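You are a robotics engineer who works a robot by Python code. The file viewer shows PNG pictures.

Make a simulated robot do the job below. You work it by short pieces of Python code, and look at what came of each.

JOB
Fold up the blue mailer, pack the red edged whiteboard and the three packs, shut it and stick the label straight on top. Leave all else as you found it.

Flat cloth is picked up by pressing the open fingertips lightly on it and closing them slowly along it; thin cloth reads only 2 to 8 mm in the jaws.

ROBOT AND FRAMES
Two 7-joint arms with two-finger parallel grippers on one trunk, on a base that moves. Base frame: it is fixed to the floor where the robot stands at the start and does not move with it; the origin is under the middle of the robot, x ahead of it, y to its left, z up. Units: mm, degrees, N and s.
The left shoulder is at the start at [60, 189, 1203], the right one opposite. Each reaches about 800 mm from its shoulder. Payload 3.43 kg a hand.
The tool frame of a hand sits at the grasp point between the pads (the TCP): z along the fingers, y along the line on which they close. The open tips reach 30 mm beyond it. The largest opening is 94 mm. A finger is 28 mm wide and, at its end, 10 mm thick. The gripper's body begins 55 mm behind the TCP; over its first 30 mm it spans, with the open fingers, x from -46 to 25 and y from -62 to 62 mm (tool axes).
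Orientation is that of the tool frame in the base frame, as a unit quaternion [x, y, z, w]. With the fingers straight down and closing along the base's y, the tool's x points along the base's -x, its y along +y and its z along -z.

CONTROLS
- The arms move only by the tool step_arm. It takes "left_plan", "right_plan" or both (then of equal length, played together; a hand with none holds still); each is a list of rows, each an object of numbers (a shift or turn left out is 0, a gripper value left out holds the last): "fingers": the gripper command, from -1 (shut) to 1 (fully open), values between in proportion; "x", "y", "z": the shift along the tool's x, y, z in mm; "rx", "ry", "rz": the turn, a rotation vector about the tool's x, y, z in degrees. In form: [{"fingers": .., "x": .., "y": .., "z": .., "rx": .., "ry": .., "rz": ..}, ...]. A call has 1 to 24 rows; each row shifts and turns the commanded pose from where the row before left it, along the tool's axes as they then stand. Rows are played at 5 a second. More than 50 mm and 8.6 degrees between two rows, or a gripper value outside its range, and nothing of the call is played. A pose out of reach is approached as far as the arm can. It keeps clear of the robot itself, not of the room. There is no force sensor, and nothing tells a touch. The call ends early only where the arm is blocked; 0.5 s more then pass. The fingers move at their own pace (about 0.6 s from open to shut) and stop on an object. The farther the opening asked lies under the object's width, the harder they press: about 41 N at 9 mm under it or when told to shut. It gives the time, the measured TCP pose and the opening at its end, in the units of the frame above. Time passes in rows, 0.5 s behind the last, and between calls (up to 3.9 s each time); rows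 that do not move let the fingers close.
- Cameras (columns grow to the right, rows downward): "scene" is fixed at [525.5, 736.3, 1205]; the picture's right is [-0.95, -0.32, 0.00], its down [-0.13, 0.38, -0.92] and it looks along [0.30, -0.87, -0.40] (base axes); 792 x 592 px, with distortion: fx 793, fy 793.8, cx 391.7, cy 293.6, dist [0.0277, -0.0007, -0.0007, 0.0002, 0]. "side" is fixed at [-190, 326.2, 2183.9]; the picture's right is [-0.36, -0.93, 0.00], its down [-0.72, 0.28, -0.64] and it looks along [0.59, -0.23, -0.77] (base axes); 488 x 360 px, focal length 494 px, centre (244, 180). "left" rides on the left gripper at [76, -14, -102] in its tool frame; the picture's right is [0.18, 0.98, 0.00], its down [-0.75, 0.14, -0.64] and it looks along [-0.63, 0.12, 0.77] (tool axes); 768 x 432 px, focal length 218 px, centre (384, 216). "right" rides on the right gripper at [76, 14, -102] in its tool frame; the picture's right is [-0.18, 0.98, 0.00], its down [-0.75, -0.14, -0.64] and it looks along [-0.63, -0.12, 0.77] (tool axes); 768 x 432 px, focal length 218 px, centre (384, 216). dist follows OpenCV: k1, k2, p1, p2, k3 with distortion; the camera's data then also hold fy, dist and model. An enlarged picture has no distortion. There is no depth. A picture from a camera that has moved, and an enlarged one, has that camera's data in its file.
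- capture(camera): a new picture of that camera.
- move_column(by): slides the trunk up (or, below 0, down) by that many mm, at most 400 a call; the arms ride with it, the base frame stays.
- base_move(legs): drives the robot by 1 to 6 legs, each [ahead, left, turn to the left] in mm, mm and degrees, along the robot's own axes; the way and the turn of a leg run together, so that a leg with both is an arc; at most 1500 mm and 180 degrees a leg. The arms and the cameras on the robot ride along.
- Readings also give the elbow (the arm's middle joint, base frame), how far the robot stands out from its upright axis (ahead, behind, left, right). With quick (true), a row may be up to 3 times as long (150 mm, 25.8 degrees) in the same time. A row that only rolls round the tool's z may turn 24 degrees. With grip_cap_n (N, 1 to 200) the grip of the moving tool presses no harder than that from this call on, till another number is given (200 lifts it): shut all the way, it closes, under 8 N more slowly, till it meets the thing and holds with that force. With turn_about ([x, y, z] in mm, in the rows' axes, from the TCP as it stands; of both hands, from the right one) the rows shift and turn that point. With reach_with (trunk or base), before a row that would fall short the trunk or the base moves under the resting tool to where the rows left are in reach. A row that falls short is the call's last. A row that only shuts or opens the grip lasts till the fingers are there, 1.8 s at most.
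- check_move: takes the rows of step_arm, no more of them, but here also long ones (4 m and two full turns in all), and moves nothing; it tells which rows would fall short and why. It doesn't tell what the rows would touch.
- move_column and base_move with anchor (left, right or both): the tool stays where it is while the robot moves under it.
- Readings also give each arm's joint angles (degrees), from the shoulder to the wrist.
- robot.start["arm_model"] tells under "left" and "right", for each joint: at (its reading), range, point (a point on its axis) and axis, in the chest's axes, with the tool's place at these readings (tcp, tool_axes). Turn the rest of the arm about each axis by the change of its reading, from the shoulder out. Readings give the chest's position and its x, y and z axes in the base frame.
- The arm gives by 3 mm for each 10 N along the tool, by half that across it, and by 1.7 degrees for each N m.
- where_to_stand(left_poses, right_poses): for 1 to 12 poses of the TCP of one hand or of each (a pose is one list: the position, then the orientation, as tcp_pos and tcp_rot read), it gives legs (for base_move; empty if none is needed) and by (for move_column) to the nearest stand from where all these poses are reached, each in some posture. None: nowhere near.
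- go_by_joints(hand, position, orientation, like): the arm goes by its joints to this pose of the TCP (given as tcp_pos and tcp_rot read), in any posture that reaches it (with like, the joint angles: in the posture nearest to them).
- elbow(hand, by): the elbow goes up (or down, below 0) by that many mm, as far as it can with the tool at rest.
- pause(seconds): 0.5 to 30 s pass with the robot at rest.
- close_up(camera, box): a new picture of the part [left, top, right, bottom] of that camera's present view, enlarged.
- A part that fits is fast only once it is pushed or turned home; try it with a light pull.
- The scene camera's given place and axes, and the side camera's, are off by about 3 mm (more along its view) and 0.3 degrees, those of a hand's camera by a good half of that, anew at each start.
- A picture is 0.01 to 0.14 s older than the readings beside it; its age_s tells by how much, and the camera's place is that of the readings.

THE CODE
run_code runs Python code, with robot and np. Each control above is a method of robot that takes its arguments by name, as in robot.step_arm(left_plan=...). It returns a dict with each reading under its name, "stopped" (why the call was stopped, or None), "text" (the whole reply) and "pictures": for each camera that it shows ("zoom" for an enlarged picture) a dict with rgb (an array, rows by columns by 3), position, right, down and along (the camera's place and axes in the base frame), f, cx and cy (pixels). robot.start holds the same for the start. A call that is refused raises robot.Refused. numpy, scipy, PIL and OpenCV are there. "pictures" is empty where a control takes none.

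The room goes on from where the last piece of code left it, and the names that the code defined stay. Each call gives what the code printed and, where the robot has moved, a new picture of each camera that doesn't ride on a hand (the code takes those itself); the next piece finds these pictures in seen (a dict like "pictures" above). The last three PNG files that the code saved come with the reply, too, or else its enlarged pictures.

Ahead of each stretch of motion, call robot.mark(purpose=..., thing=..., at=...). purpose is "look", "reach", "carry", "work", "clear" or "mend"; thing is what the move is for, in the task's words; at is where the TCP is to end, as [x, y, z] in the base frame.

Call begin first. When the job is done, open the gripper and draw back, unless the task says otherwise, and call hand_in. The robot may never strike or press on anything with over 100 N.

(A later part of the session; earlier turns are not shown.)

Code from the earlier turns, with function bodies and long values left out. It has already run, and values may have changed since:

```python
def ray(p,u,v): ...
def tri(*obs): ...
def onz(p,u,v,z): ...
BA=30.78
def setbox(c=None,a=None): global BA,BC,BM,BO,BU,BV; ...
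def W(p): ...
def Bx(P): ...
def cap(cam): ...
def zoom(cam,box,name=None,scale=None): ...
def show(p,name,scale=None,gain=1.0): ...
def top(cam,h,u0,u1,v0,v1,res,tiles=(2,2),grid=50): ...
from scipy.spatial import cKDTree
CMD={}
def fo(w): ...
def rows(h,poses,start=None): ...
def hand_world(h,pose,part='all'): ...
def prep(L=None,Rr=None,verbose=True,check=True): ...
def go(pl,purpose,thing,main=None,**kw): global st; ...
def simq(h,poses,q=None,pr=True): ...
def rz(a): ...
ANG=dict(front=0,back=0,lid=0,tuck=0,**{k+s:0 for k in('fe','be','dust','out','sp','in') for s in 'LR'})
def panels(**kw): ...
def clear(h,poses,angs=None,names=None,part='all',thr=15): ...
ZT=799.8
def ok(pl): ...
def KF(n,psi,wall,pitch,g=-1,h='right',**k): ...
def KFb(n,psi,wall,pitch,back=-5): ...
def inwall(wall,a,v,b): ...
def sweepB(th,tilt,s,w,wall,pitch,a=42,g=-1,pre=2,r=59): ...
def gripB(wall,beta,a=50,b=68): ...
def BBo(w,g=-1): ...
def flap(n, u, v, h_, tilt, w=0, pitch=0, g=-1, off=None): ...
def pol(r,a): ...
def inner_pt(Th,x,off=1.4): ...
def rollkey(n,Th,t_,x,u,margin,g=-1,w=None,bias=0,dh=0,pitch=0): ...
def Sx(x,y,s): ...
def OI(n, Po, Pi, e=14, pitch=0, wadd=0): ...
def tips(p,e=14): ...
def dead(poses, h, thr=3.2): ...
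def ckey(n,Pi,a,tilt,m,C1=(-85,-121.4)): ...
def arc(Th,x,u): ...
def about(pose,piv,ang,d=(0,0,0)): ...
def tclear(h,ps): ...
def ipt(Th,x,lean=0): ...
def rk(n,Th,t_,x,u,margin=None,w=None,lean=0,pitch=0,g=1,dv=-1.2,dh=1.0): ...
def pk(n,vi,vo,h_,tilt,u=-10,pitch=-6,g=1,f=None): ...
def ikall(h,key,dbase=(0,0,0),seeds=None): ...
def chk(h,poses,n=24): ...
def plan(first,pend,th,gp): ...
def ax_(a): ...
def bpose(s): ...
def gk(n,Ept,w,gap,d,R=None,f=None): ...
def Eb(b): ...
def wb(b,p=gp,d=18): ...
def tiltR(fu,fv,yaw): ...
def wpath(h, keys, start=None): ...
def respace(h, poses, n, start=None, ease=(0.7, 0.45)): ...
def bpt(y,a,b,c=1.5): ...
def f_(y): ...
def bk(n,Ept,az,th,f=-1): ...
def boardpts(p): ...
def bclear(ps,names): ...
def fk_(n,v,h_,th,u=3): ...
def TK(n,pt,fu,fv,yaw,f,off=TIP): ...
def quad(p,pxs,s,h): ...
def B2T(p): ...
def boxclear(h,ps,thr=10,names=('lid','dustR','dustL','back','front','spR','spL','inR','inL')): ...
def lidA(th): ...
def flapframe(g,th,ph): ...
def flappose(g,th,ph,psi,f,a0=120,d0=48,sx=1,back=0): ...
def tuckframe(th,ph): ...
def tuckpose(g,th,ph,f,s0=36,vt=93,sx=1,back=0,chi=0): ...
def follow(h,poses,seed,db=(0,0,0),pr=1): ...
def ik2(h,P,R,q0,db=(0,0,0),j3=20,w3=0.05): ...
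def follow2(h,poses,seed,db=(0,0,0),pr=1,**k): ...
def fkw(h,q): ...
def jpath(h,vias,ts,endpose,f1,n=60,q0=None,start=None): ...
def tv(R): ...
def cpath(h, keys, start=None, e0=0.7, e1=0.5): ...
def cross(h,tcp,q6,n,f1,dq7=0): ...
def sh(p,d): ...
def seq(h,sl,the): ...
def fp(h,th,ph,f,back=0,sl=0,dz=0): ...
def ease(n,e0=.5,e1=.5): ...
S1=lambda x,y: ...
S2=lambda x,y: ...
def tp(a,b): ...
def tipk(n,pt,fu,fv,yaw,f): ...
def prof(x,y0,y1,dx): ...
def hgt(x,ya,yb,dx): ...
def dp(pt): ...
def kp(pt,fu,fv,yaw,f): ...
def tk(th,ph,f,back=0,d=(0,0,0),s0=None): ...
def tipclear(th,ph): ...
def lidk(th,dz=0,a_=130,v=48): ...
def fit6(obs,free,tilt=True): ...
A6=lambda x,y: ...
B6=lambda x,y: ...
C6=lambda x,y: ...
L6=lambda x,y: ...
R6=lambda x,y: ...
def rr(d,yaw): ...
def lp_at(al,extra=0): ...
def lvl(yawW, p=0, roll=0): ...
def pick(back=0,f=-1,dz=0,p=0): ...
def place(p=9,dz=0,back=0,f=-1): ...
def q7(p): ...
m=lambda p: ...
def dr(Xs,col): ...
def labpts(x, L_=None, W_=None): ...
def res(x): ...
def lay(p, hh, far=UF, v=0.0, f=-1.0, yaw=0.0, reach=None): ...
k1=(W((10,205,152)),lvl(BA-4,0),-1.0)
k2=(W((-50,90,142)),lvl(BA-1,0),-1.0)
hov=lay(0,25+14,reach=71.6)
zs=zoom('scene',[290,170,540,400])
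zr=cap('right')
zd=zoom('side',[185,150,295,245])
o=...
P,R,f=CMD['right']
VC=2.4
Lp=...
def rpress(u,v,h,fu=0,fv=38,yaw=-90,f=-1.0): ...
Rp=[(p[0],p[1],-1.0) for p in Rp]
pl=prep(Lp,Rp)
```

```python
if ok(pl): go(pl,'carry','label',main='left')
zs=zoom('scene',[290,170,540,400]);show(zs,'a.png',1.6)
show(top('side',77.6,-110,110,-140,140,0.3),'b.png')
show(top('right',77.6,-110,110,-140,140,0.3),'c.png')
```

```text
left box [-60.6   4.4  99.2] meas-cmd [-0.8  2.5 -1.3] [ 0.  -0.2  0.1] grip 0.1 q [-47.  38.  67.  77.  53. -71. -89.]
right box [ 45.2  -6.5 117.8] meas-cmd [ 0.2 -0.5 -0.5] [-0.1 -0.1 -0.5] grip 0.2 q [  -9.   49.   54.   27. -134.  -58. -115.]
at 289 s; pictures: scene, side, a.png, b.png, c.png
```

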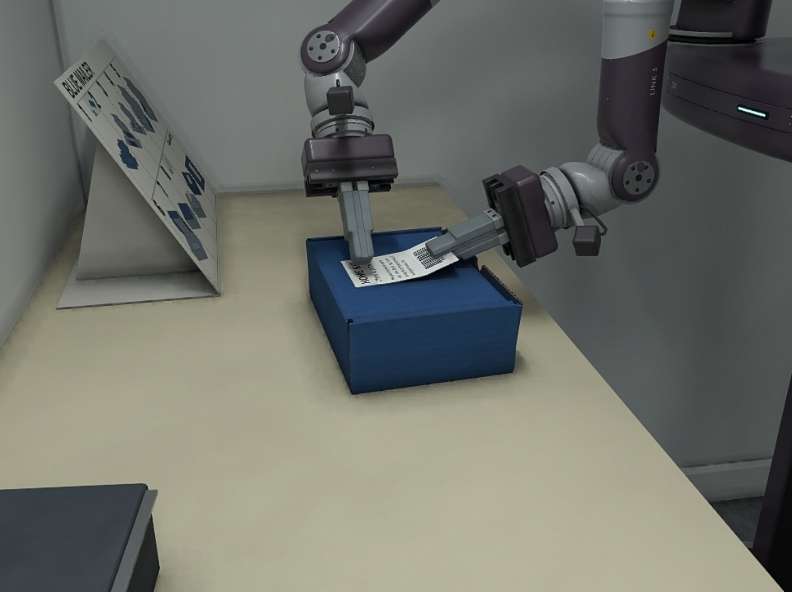

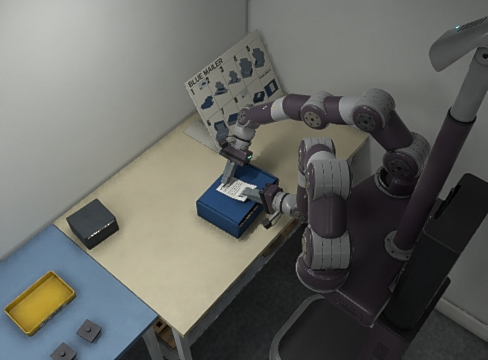

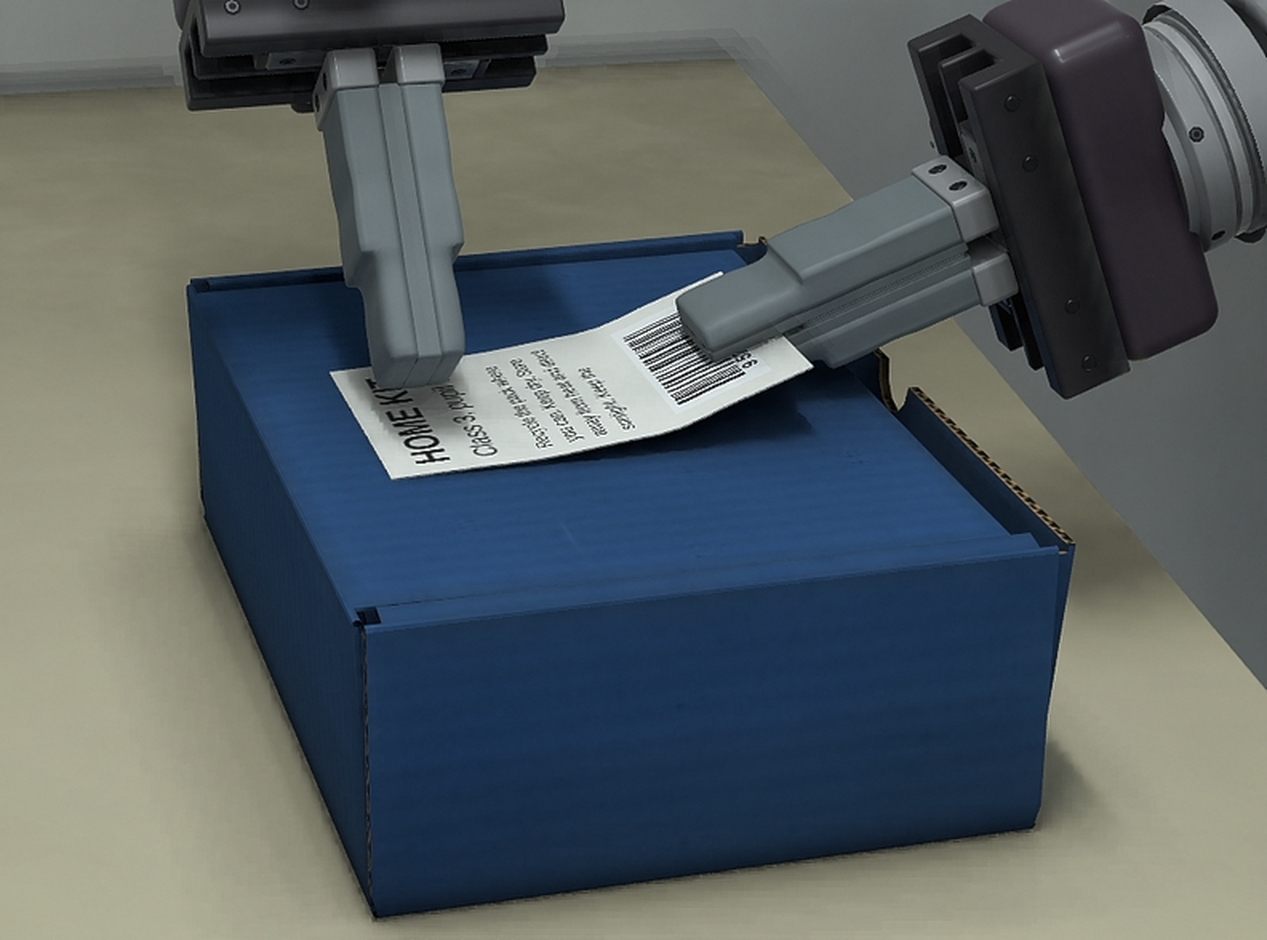

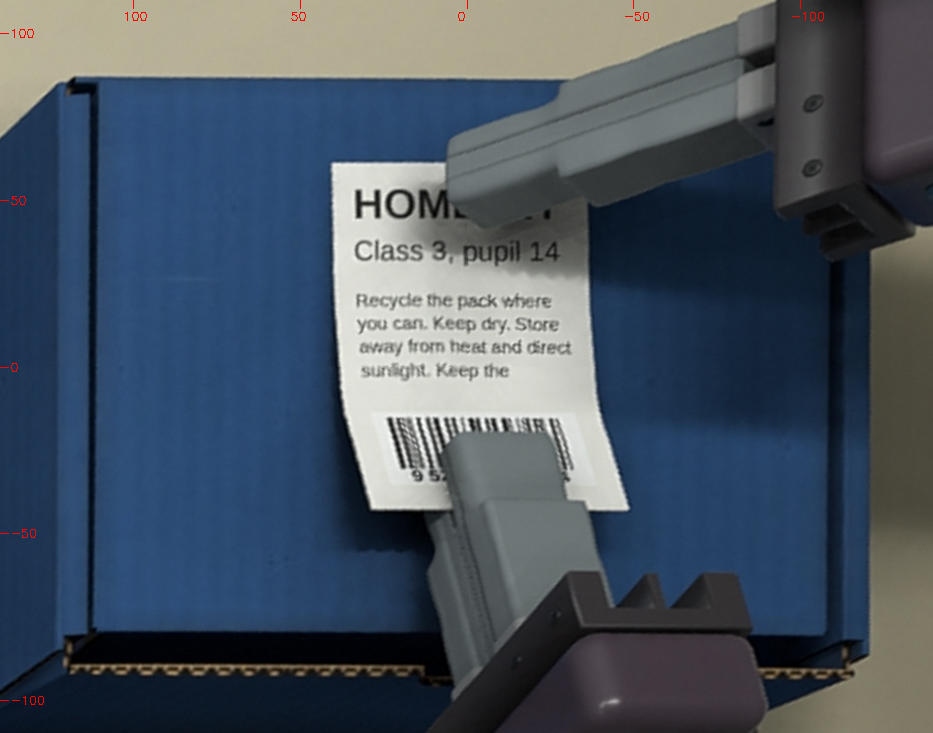

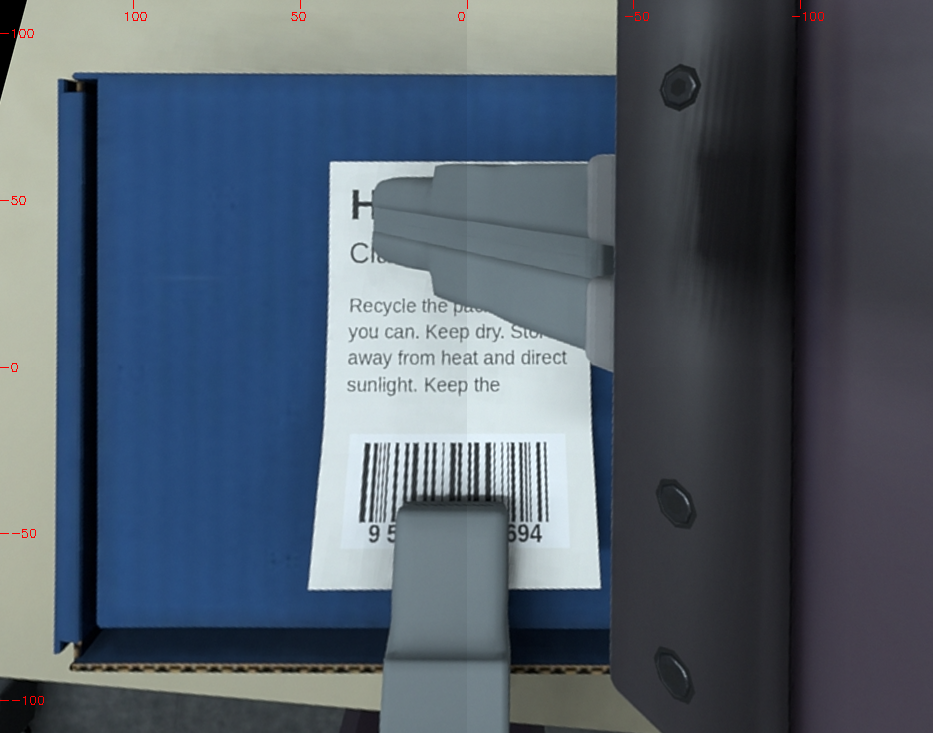

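```python
print(Bx(onz(zs,*Sx(392,478,1.6),ZT+77.6)).round(1))
X=W((61.2,40.8,0));o_,d_=ray(zs,*Sx(392,478,1.6));t_=((X-o_)[:2]@d_[:2])/(d_[:2]@d_[:2]);print('corner h',Bx(o_+t_*d_).round(1))
Rp=[rpress(44,1.8,80.5),rpress(43.5,2,76.5),rpress(43.5,2,74.0)]
pl=prep(None,Rp)
if ok(pl): go(pl,'work','label')
zs=zoom('scene',[310,190,500,330]);show(zs,'a.png',1.6)
```

```text
[59.4 38.7 77.6]
corner h [59.9 41.1 78.7]
rows 3 hand gap min 57 at 2
right max step 5.6 mm 0.0 deg lowest body h 125
every row is in reach
left box [-60.6   4.2  99.4] meas-cmd [-0.7  2.4 -1.1] [ 0.1 -0.3  0.1] grip 0.1 q [-47.  38.  67.  76.  53. -71. -89.]
right box [ 43.4  -6.1 110.5] meas-cmd [-0.1 -0.7  4.2] [-0.  -0.4  0. ] grip 0.2 q [  -9.   50.   54.   26. -134.  -58. -116.]
at 290 s; pictures: scene, side, a.png
```

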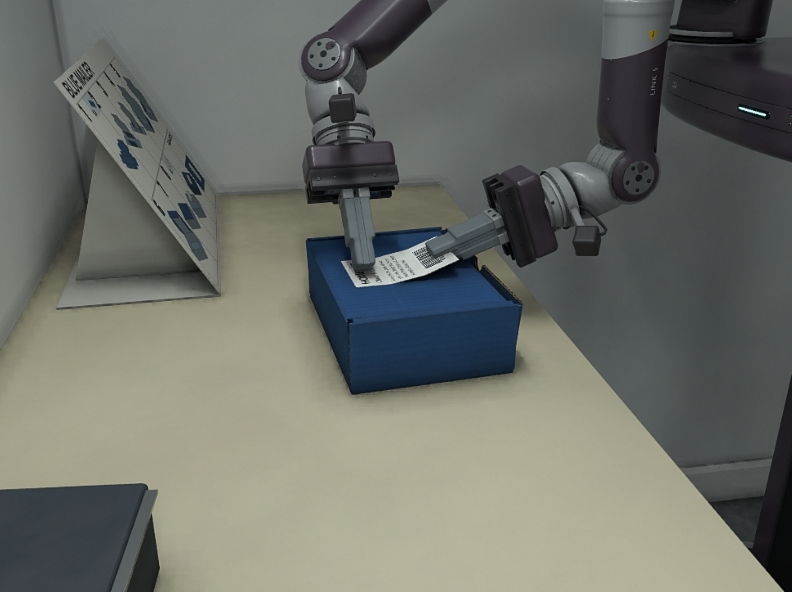

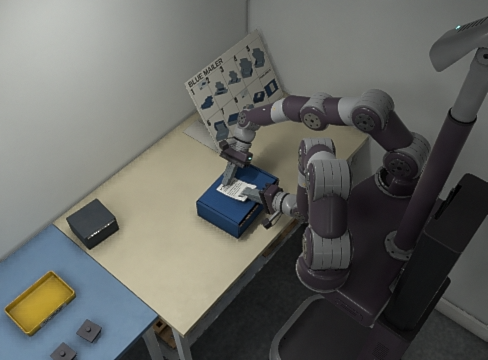

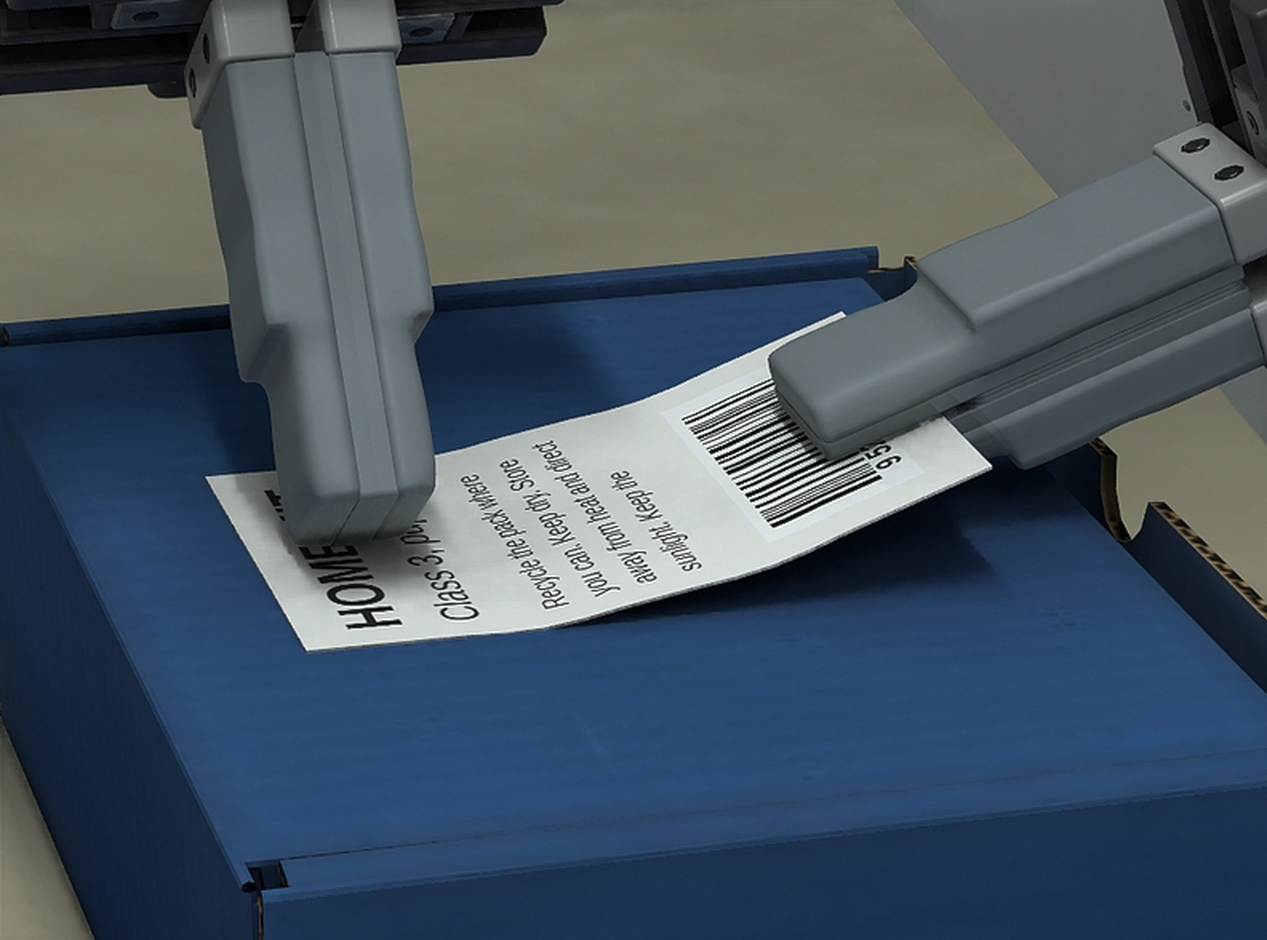

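```python
P,R,f=CMD['left'];z_=R[:,2];y_=R[:,1];fo9=fo(9)
Lp=[(P+y_*2.5,R,fo9),(P+y_*4.5,R,fo9),(P+y_*4.5-z_*7,R,fo9),(P+y_*4-z_*20,R,fo9),(P+y_*3-z_*32,R,fo9),(P+y_*3-z_*38,R,fo9)]
for a in Lp: print(Bx(a[0]+a[1]@np.array([0,-4.5,30])).round(1),Bx(a[0]+a[1]@np.array([0,-14.5,30])).round(1))
pl=prep(Lp)
if ok(pl): go(pl,'clear','label')
zs=zoom('scene',[310,190,500,330]);show(zs,'a.png',1.6)
show(top('side',77.6,-110,110,-140,140,0.3),'b.png')
show(top('right',77.6,-110,110,-140,140,0.3),'c.png')
```

```text
[-32.3   1.6  88.3] [-35.8   1.7  78.9]
[-31.7   1.6  90.2] [-35.1   1.7  80.8]
[-38.2   1.7  92.6] [-41.7   1.7  83.2]
[-50.6   1.8  96.6] [-54.    1.8  87.2]
[-62.2   1.9  99.7] [-65.7   1.9  90.3]
[-67.9   2.  101.8] [-71.3   2.   92.4]
rows 6 hand gap min 54 at 1
left max step 13.0 mm 0.0 deg lowest body h 79
every row is in reach
left box [-94.8   0.7 117. ] meas-cmd [-0.2 -1.5  0.7] [0.3 0.2 0.1] grip 8.5 q [-54.  32.  69.  82.  58. -72. -87.]
right box [ 43.4  -6.2 110.4] meas-cmd [-0.1 -0.7  4.1] [ 0.2 -0.3  0. ] grip 0.2 q [  -9.   50.   53.   26. -134.  -58. -116.]
at 291 s; pictures: scene, side, a.png, b.png, c.png
```

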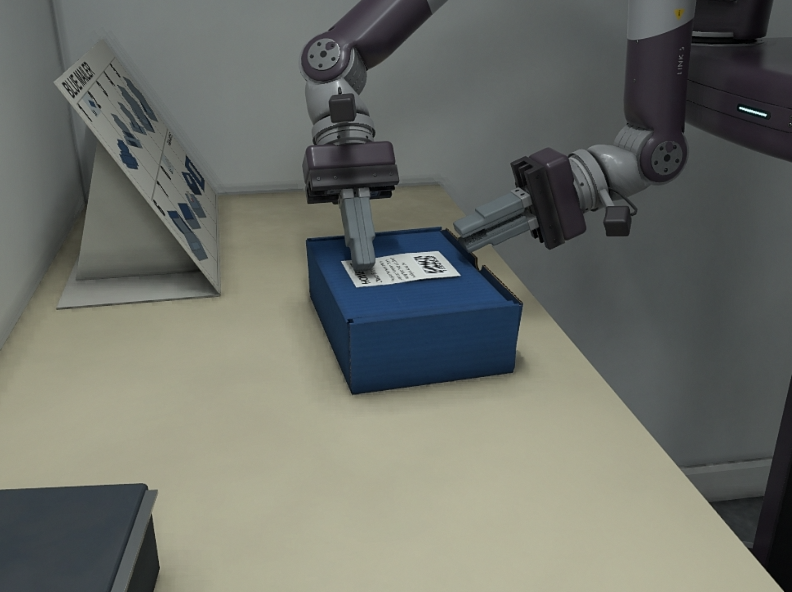

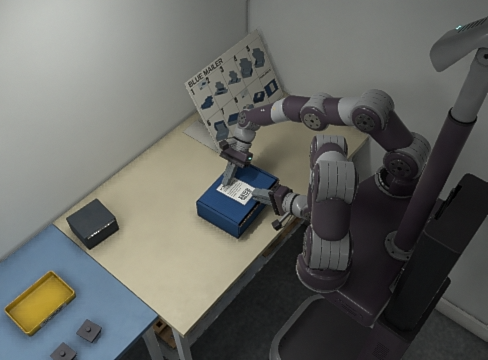

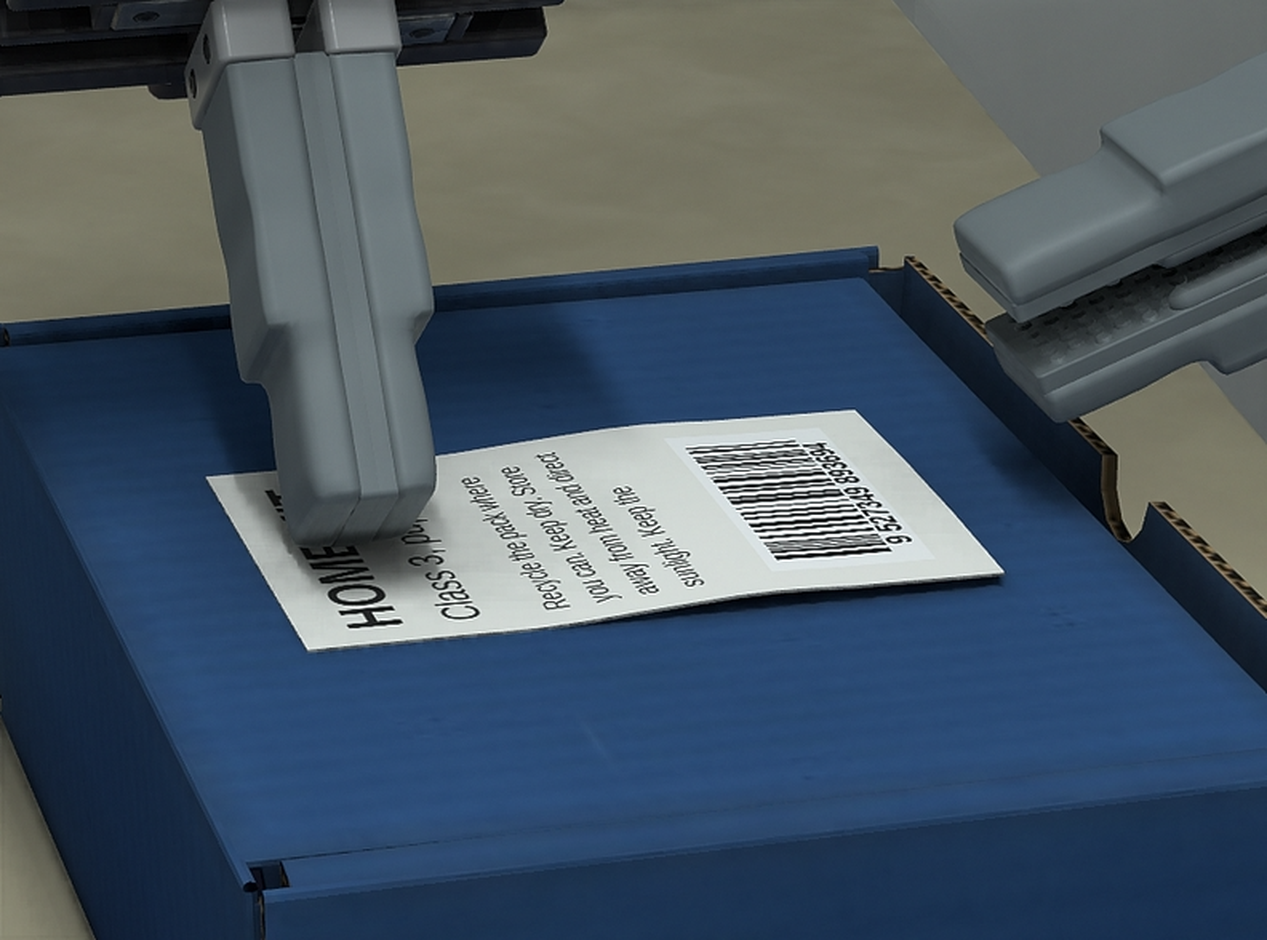

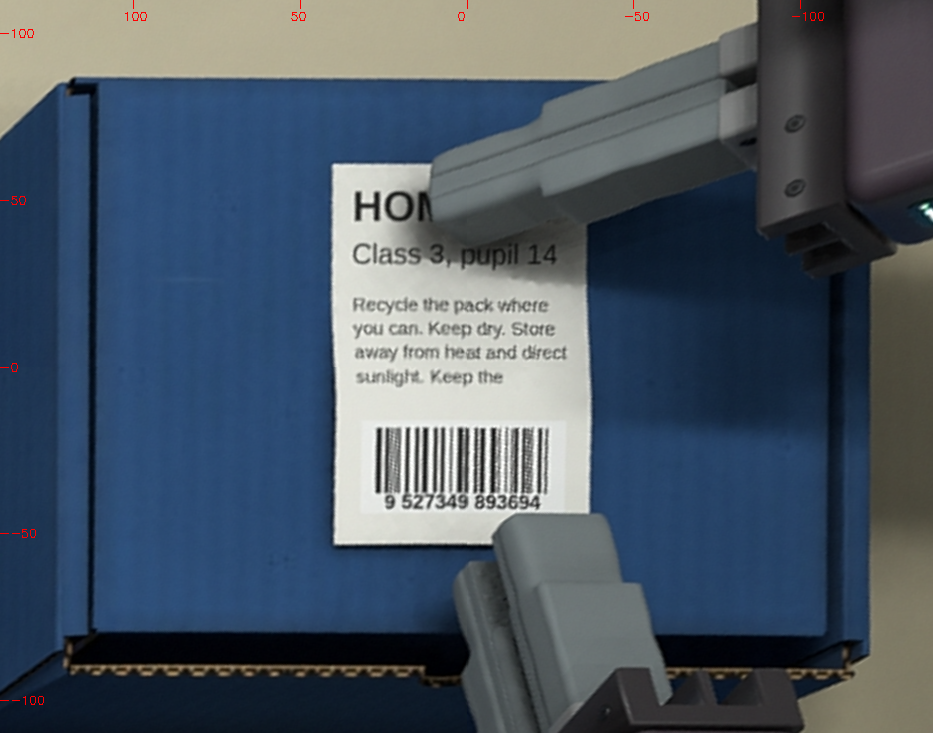

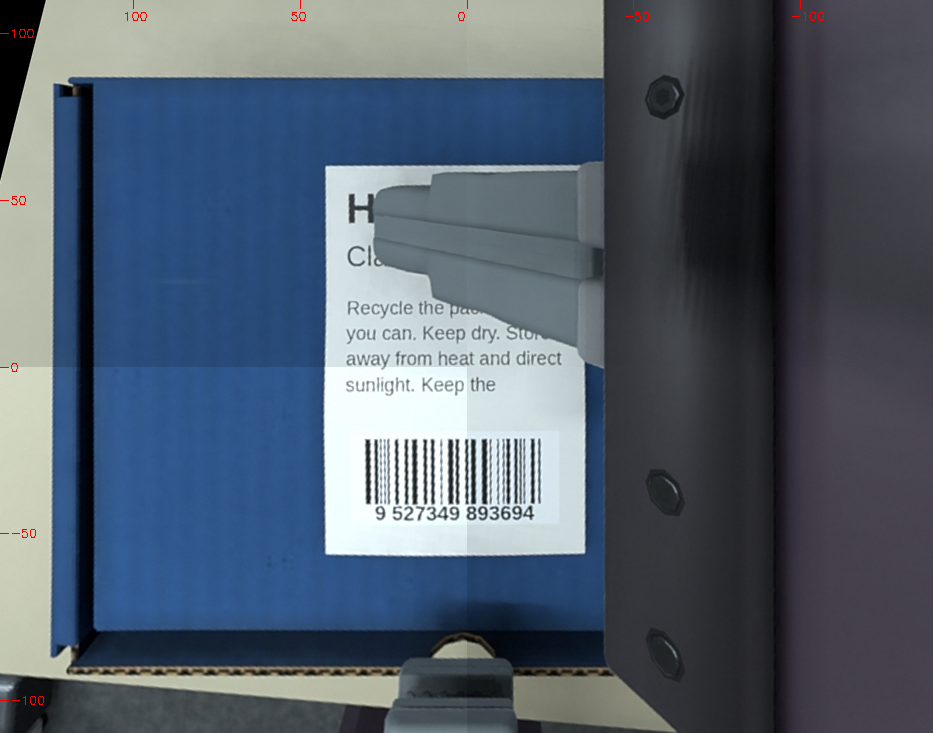

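```python
print(ANG)
pn=panels(**ANG)
print([k for k in pn])
def lpush(u,h,p=35,v=1.5,f=-1.0):
    R=lvl(BA,p);return (W((u,v,h))-R@np.array([0,9,30.]),R,f)
print(Bx(CMD['left'][0]+CMD['left'][1]@np.array([0,9,30.])))
Lp=cpath('left',[(2,lpush(-92,108,26)),(2,lpush(-104,82,33)),(2,lpush(-99,57,35))],e0=.6,e1=.5)
Lp=[(a[0],a[1],-1.0) for a in Lp]
Rp=[rpress(42,2,82),rpress(30,2,86),rpress(14,2,86),rpress(5,2,82),rpress(4,2,77.5),rpress(4,2,74.8)]
for a in Lp: print([Bx(a[0]+a[1]@np.array([0,y,30]))[[0,2]].round(1) for y in(-10,10)])
pl=prep(Lp,Rp)
clear('left',Lp,ANG,thr=12)
chk('left',Lp+[lpush(-82,57)])
_=simq('left',Lp+[lpush(-82,57)])
chk('right',Rp+[rpress(-15,2,86),rpress(-34,2,75)])
_=simq('right',Rp+[rpress(-15,2,86),rpress(-34,2,75)])
a=hand_world('left',lpush(-82,57));b=hand_world('right',rpress(-34,2,75));print(cKDTree(a).query(b)[0].min())
```

```text
{'front': 85.2, 'back': 89, 'lid': 91.30000000000001, 'tuck': 88, 'feL': 90, 'feR': 90, 'beL': 90, 'beR': 90, 'dustL': 89, 'dustR': 89, 'outL': 89.2, 'outR': 89.8, 'spL': np.float64(87.58648068317682), 'spR': 80, 'inL': np.float64(93.98004722278766), 'inR': 100}
['base', 'front', 'back', 'lid', 'tuck', 'feL', 'beL', 'dustL', 'outL', 'spL', 'inL', 'feR', 'beR', 'dustR', 'outR', 'spR', 'inR']
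[-63.26193252   1.91590511 114.48337101]
[array([-85. ,  94.4]), array([-77.3, 112.8])]
[array([-100.3,   90.9]), array([-91.6, 108.9])]
[array([-109.5,   80.5]), array([-99.5,  97.8])]
[array([-114.3,   66.1]), array([-103.5,   82.8])]
[array([-112.6,   52.3]), array([-101.3,   68.8])]
[array([-109.9,   41.4]), array([-98.4,  57.8])]
rows 6 hand gap min 93 at 0
left max step 14.4 mm 3.9 deg lowest body h 62
right max step 16.0 mm 0.0 deg lowest body h 126
left hand would fall short: row 2, 3 (row 2: the arm would meet the robot's body; short by 12.0 mm and 3.0 degrees; another posture of the arm reaches the last pose; with reach_with the robot looks for a place from which the rows are in reach)
4 tip [-107.    1.   61.] {'front': 10.4}
5 tip [-104.    1.   50.] {'front': 8.5}
left hand would fall short: row 2, 3 (row 2: the arm would meet the robot's body; short by 12.0 mm and 3.0 degrees; another posture of the arm reaches the last pose; with reach_with the robot looks for a place from which the rows are in reach)
[-109.    2.  115.] [-56.  31.  69.  85.  60. -69. -86.] 0.0
[-123.    1.  113.] [-58.  29.  69.  87.  62. -66. -86.] 0.0
[-130.    1.  104.] [-58.  28.  68.  88.  62. -62. -86.] 0.0
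[-134.    1.   91.] [-57.  29.  68.  87.  61. -59. -86.] 0.0
[-132.    1.   77.] [-56.  31.  68.  85.  60. -58. -85.] 0.0
[-129.    1.   67.] [-56.  33.  68.  83.  59. -57. -85.] 0.0
[-112.    2.   67.] [-52.  34.  67.  82.  56. -57. -87.] 0.0
every row is in reach
[ 42.  -5. 114.] [  -9.   50.   53.   27. -134.  -58. -115.] 0.0
[ 30.  -5. 118.] [  -9.   45.   57.   29. -133.  -57. -117.] 0.0
[ 14.  -5. 118.] [  -9.   41.   62.   32. -132.  -55. -119.] 0.0
[  5.  -5. 114.] [  -9.   39.   64.   33. -131.  -54. -120.] 0.0
[  4.  -5. 110.] [  -9.   39.   64.   32. -131.  -54. -121.] 0.0
[  4.  -5. 107.] [  -9.   40.   64.   32. -130.  -54. -121.] 0.0
[-15.  -5. 118.] [  -9.   33.   69.   36. -129.  -53. -123.] 0.0
[-34.  -5. 107.] [  -9.   30.   73.   38. -127.  -51. -126.] 0.0
41.20884270691089
at 291 s; pictures: scene, side
```

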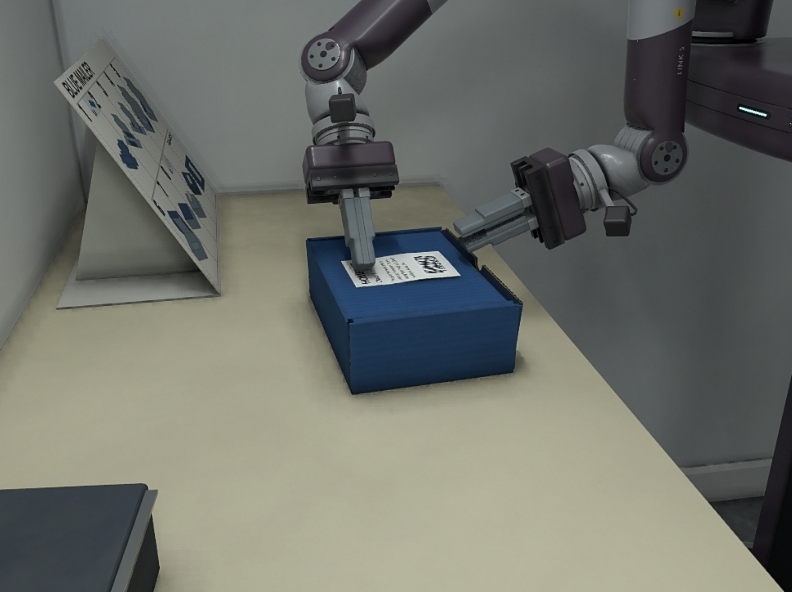

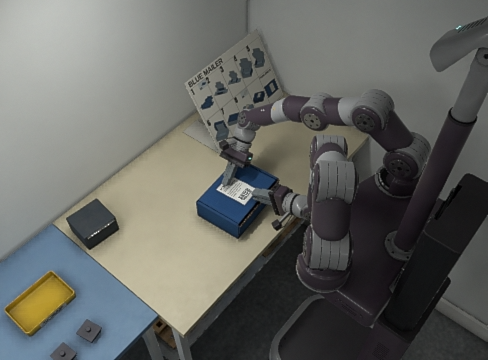

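```python
def lpush(u,h,p=35,yw=0,v=1.5,f=-1.0):
    R=lvl(BA+yw,p);return (W((u,v,h))-R@np.array([-12. if yw<0 else 0,9,30.]),R,f)
for p,yw in ((20,-12),(20,-20),(30,-12),(30,-20),(30,-28),(40,-20),(50,0),(50,-15)):
    v0=1.5 if yw==0 else 1.5
    Lp=cpath('left',[(2,lpush(-88,108,20+(p-20)*.4,yw*.5,v=-4)),(2,lpush(-104,82,20+(p-20)*.85,yw*.9,v=0)),(2,lpush(-99,57,p,yw))],e0=.6,e1=.5)
    t_=robot.check_move(left_plan=rows('left',Lp+[lpush(-82,57,p,yw)]))['text']
    a=hand_world('left',lpush(-82,57,p,yw));b=hand_world('right',rpress(-34,2,75))
    print(p,yw,t_[:110],round(cKDTree(a).query(b)[0].min()))
```

```text
20 -12 left hand would fall short: row 2, 3, 4 (row 2: the arm would meet the robot's body; short by 11.0 mm and 2.0  41
20 -20 left hand would fall short: row 2, 3, 4 (row 2: the arm would meet the robot's body; short by 10.0 mm and 4.0  39
30 -12 left hand would fall short: row 2, 3 (row 2: the arm would meet the robot's body; short by 9.0 mm and 3.0 degr 40
30 -20 left hand would fall short: row 2, 3 (row 2: the arm would meet the robot's body; short by 8.0 mm and 3.0 degr 39
30 -28 left hand would fall short: row 2, 3 (row 2: the arm would meet the robot's body; short by 6.0 mm and 3.0 degr 37
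40 -20 every row is in reach 39
50 0 every row is in reach 33
50 -15 every row is in reach 40
at 291 s; pictures: scene, side
```

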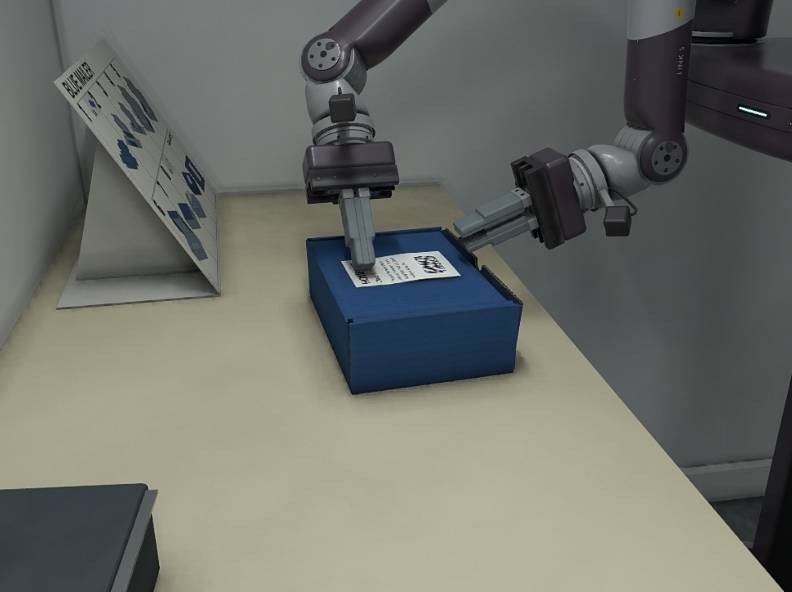

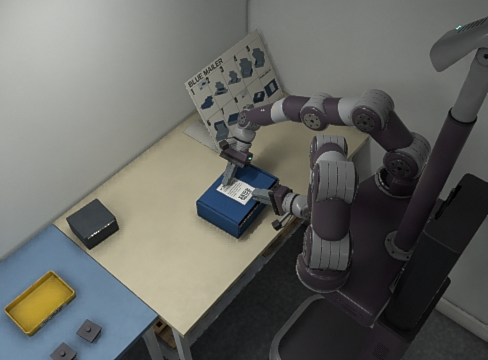

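```python
Lp=cpath('left',[(2,lpush(-84,108,31,v=1.5)),(2,lpush(-101,86,44)),(2,lpush(-98,59,50))],e0=.6,e1=.5)
Lp=[(a[0],a[1],-1.0) for a in Lp]
Rp=[rpress(43,2,82),rpress(31,2,87),rpress(14,2,87),rpress(5.5,2,83),rpress(4,2,78),rpress(4,2,74.6)]
for a in Lp: print([Bx(a[0]+a[1]@np.array([0,y,30]))[[0,2]].round(1) for y in(-10,10)])
pl=prep(Lp,Rp)
clear('left',Lp,ANG,thr=12)
fine=ok(pl);print(fine)
if fine: go(pl,'work','label',main='right')
zs=zoom('scene',[310,190,540,360]);show(zs,'a.png',1.6)
show(top('right',77.6,-110,110,-140,140,0.3),'c.png')
```

```text
[array([-80.8,  94.4]), array([-72.4, 112.6])]
[array([-93.8,  91.7]), array([-83.5, 108.9])]
[array([-106.2,   83.9]), array([-93.9,  99.7])]
[array([-114.2,   72.3]), array([-100.3,   86.7])]
[array([-114. ,   58.5]), array([-99.2,  72. ])]
[array([-112.6,   46.8]), array([-97.2,  59.6])]
rows 6 hand gap min 86 at 5
left max step 13.1 mm 7.0 deg lowest body h 89
right max step 17.0 mm 0.0 deg lowest body h 126
every row is in reach
4 tip [-107.    1.   65.] {'front': 8.1}
5 tip [-105.    1.   53.] {'front': 7.2}
True
left box [-123.5    0.2   76.6] meas-cmd [ 0.6 -1.3  0.4] [ 0.   0.  -0.1] grip 0.1 q [-48.  26.  62.  90.  56. -39. -92.]
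right box [  2.7  -4.8 109.9] meas-cmd [-1.3  0.6  3. ] [ 0.2 -0.1  0. ] grip 0.2 q [  -9.   39.   64.   33. -130.  -54. -122.]
at 294 s; pictures: scene, side, a.png, c.png
```

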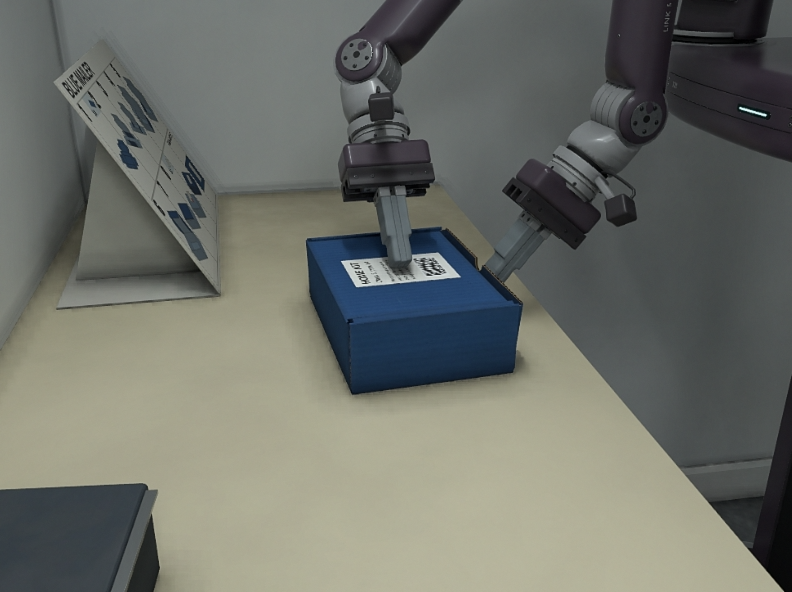

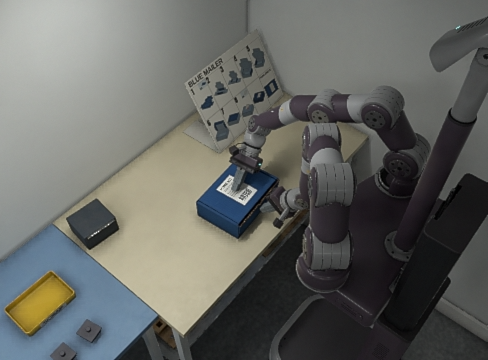

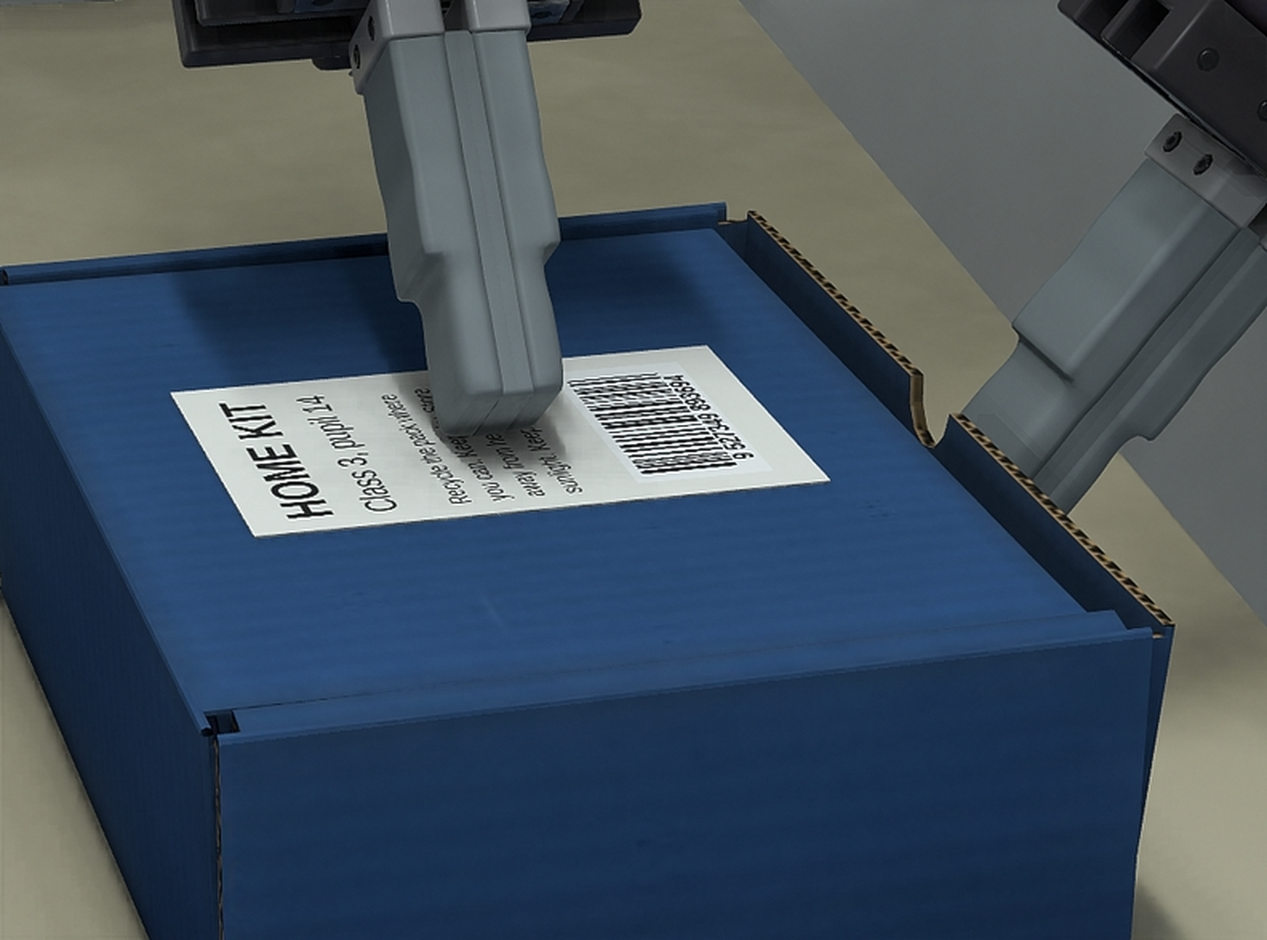

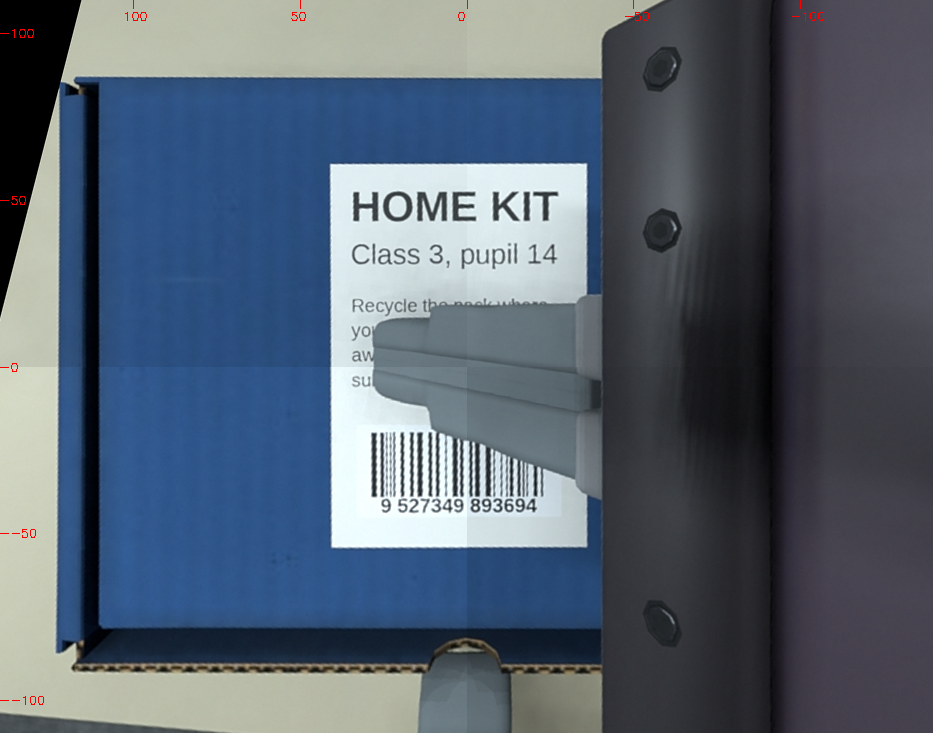

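```python
o_,d_=ray(zs,*Sx(930,446,1.6));ob,db=Bx(o_),BM.T@d_;t_=(1.0-ob[1])/db[1];print('notch bottom',(ob+t_*db).round(1))
Rp=[rpress(3,2,81.5),rpress(-8,2,86),rpress(-23,2,86),rpress(-32,2,82),rpress(-33,2,77.5),rpress(-33,2,73.6)]
pl=prep(None,Rp)
if ok(pl): go(pl,'work','label')
zs=zoom('scene',[310,150,560,360]);show(zs,'a.png',1.6)
show(top('right',77.6,-110,110,-140,140,0.3),'c.png')
```

```text
notch bottom [-90.5   1.   65. ]
rows 6 hand gap min 50 at 5
right max step 15.0 mm 0.0 deg lowest body h 125
every row is in reach
left box [-123.5    1.4   76.4] meas-cmd [ 0.6 -0.1  0.2] [ 0.2 -0.  -0. ] grip 0.1 q [-48.  25.  62.  91.  56. -39. -92.]
right box [-31.7  -5.7 109.8] meas-cmd [ 1.3 -0.2  3.9] [ 0.  -0.2  0.1] grip 0.2 q [  -9.   28.   74.   38. -128.  -51. -125.]
at 295 s; pictures: scene, side, a.png, c.png
```

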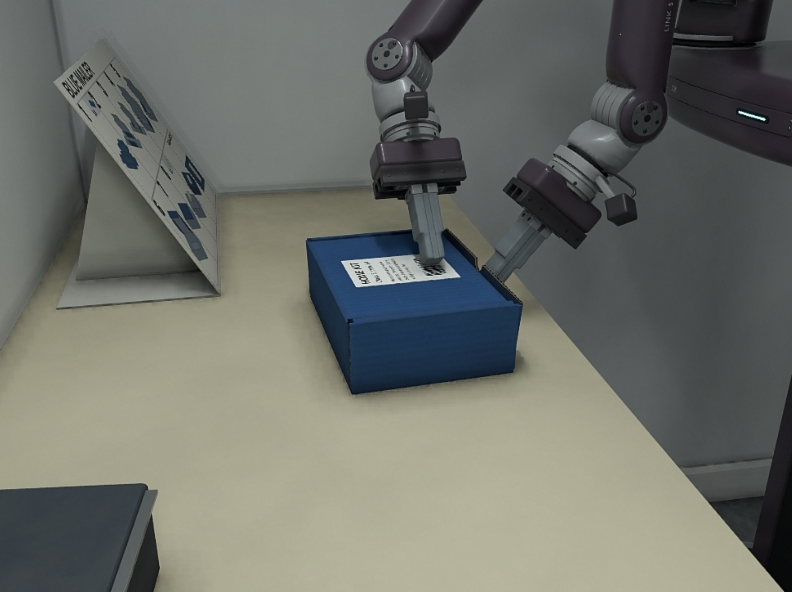

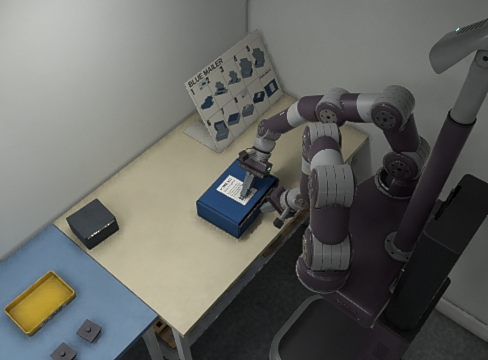

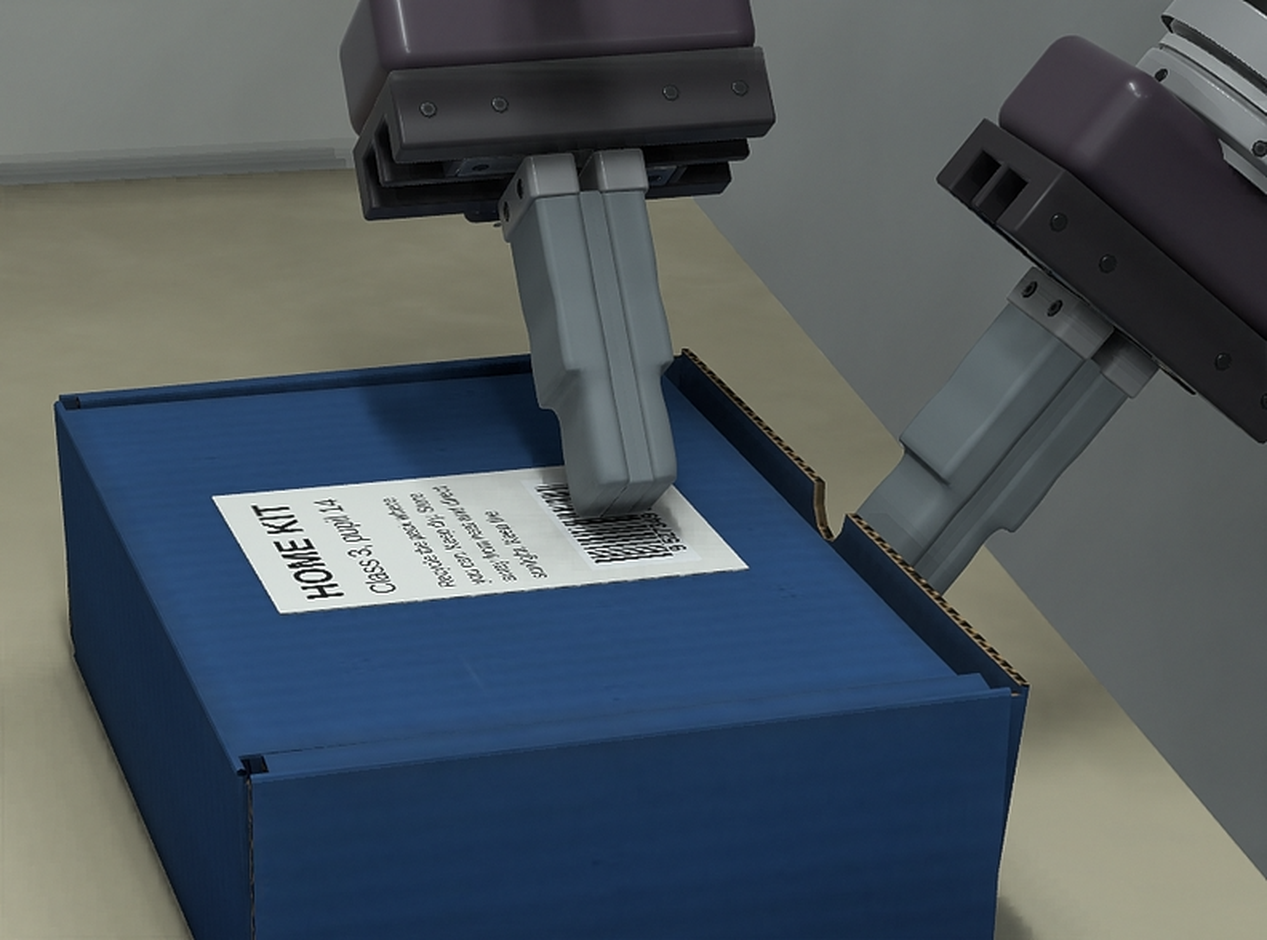

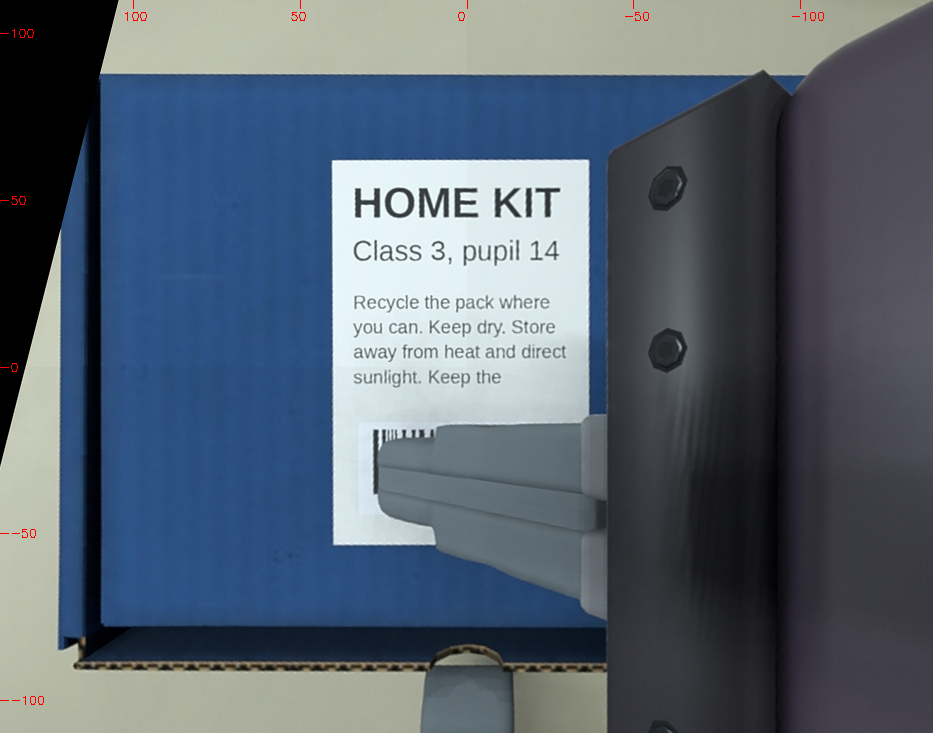

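```python
Lp=[lpush(-92,59,50),lpush(-87,59,50),lpush(-83.5,59,50),lpush(-82,59,50)]
pl=prep(Lp)
if ok(pl): go(pl,'work','blue mailer')
zs=zoom('scene',[290,190,540,410]);show(zs,'a.png',1.6)
show(top('right',77.6,-110,110,-140,140,0.3),'c.png')
show(top('side',77.6,-110,110,-140,140,0.3),'b.png')
```

```text
rows 4 hand gap min 35 at 3
left max step 6.0 mm 0.0 deg lowest body h 89
every row is in reach
left box [-111.4    2.4   76.6] meas-cmd [-3.2  0.9  0.4] [0. 0. 0.] grip 0.1 q [-46.  26.  61.  90.  55. -38. -94.]
right box [-32.5  -5.1 109.9] meas-cmd [0.5 0.3 4. ] [ 0.1 -0.4 -0.2] grip 0.2 q [  -9.   28.   74.   38. -127.  -51. -126.]
at 297 s; pictures: scene, side, a.png, c.png, b.png
```

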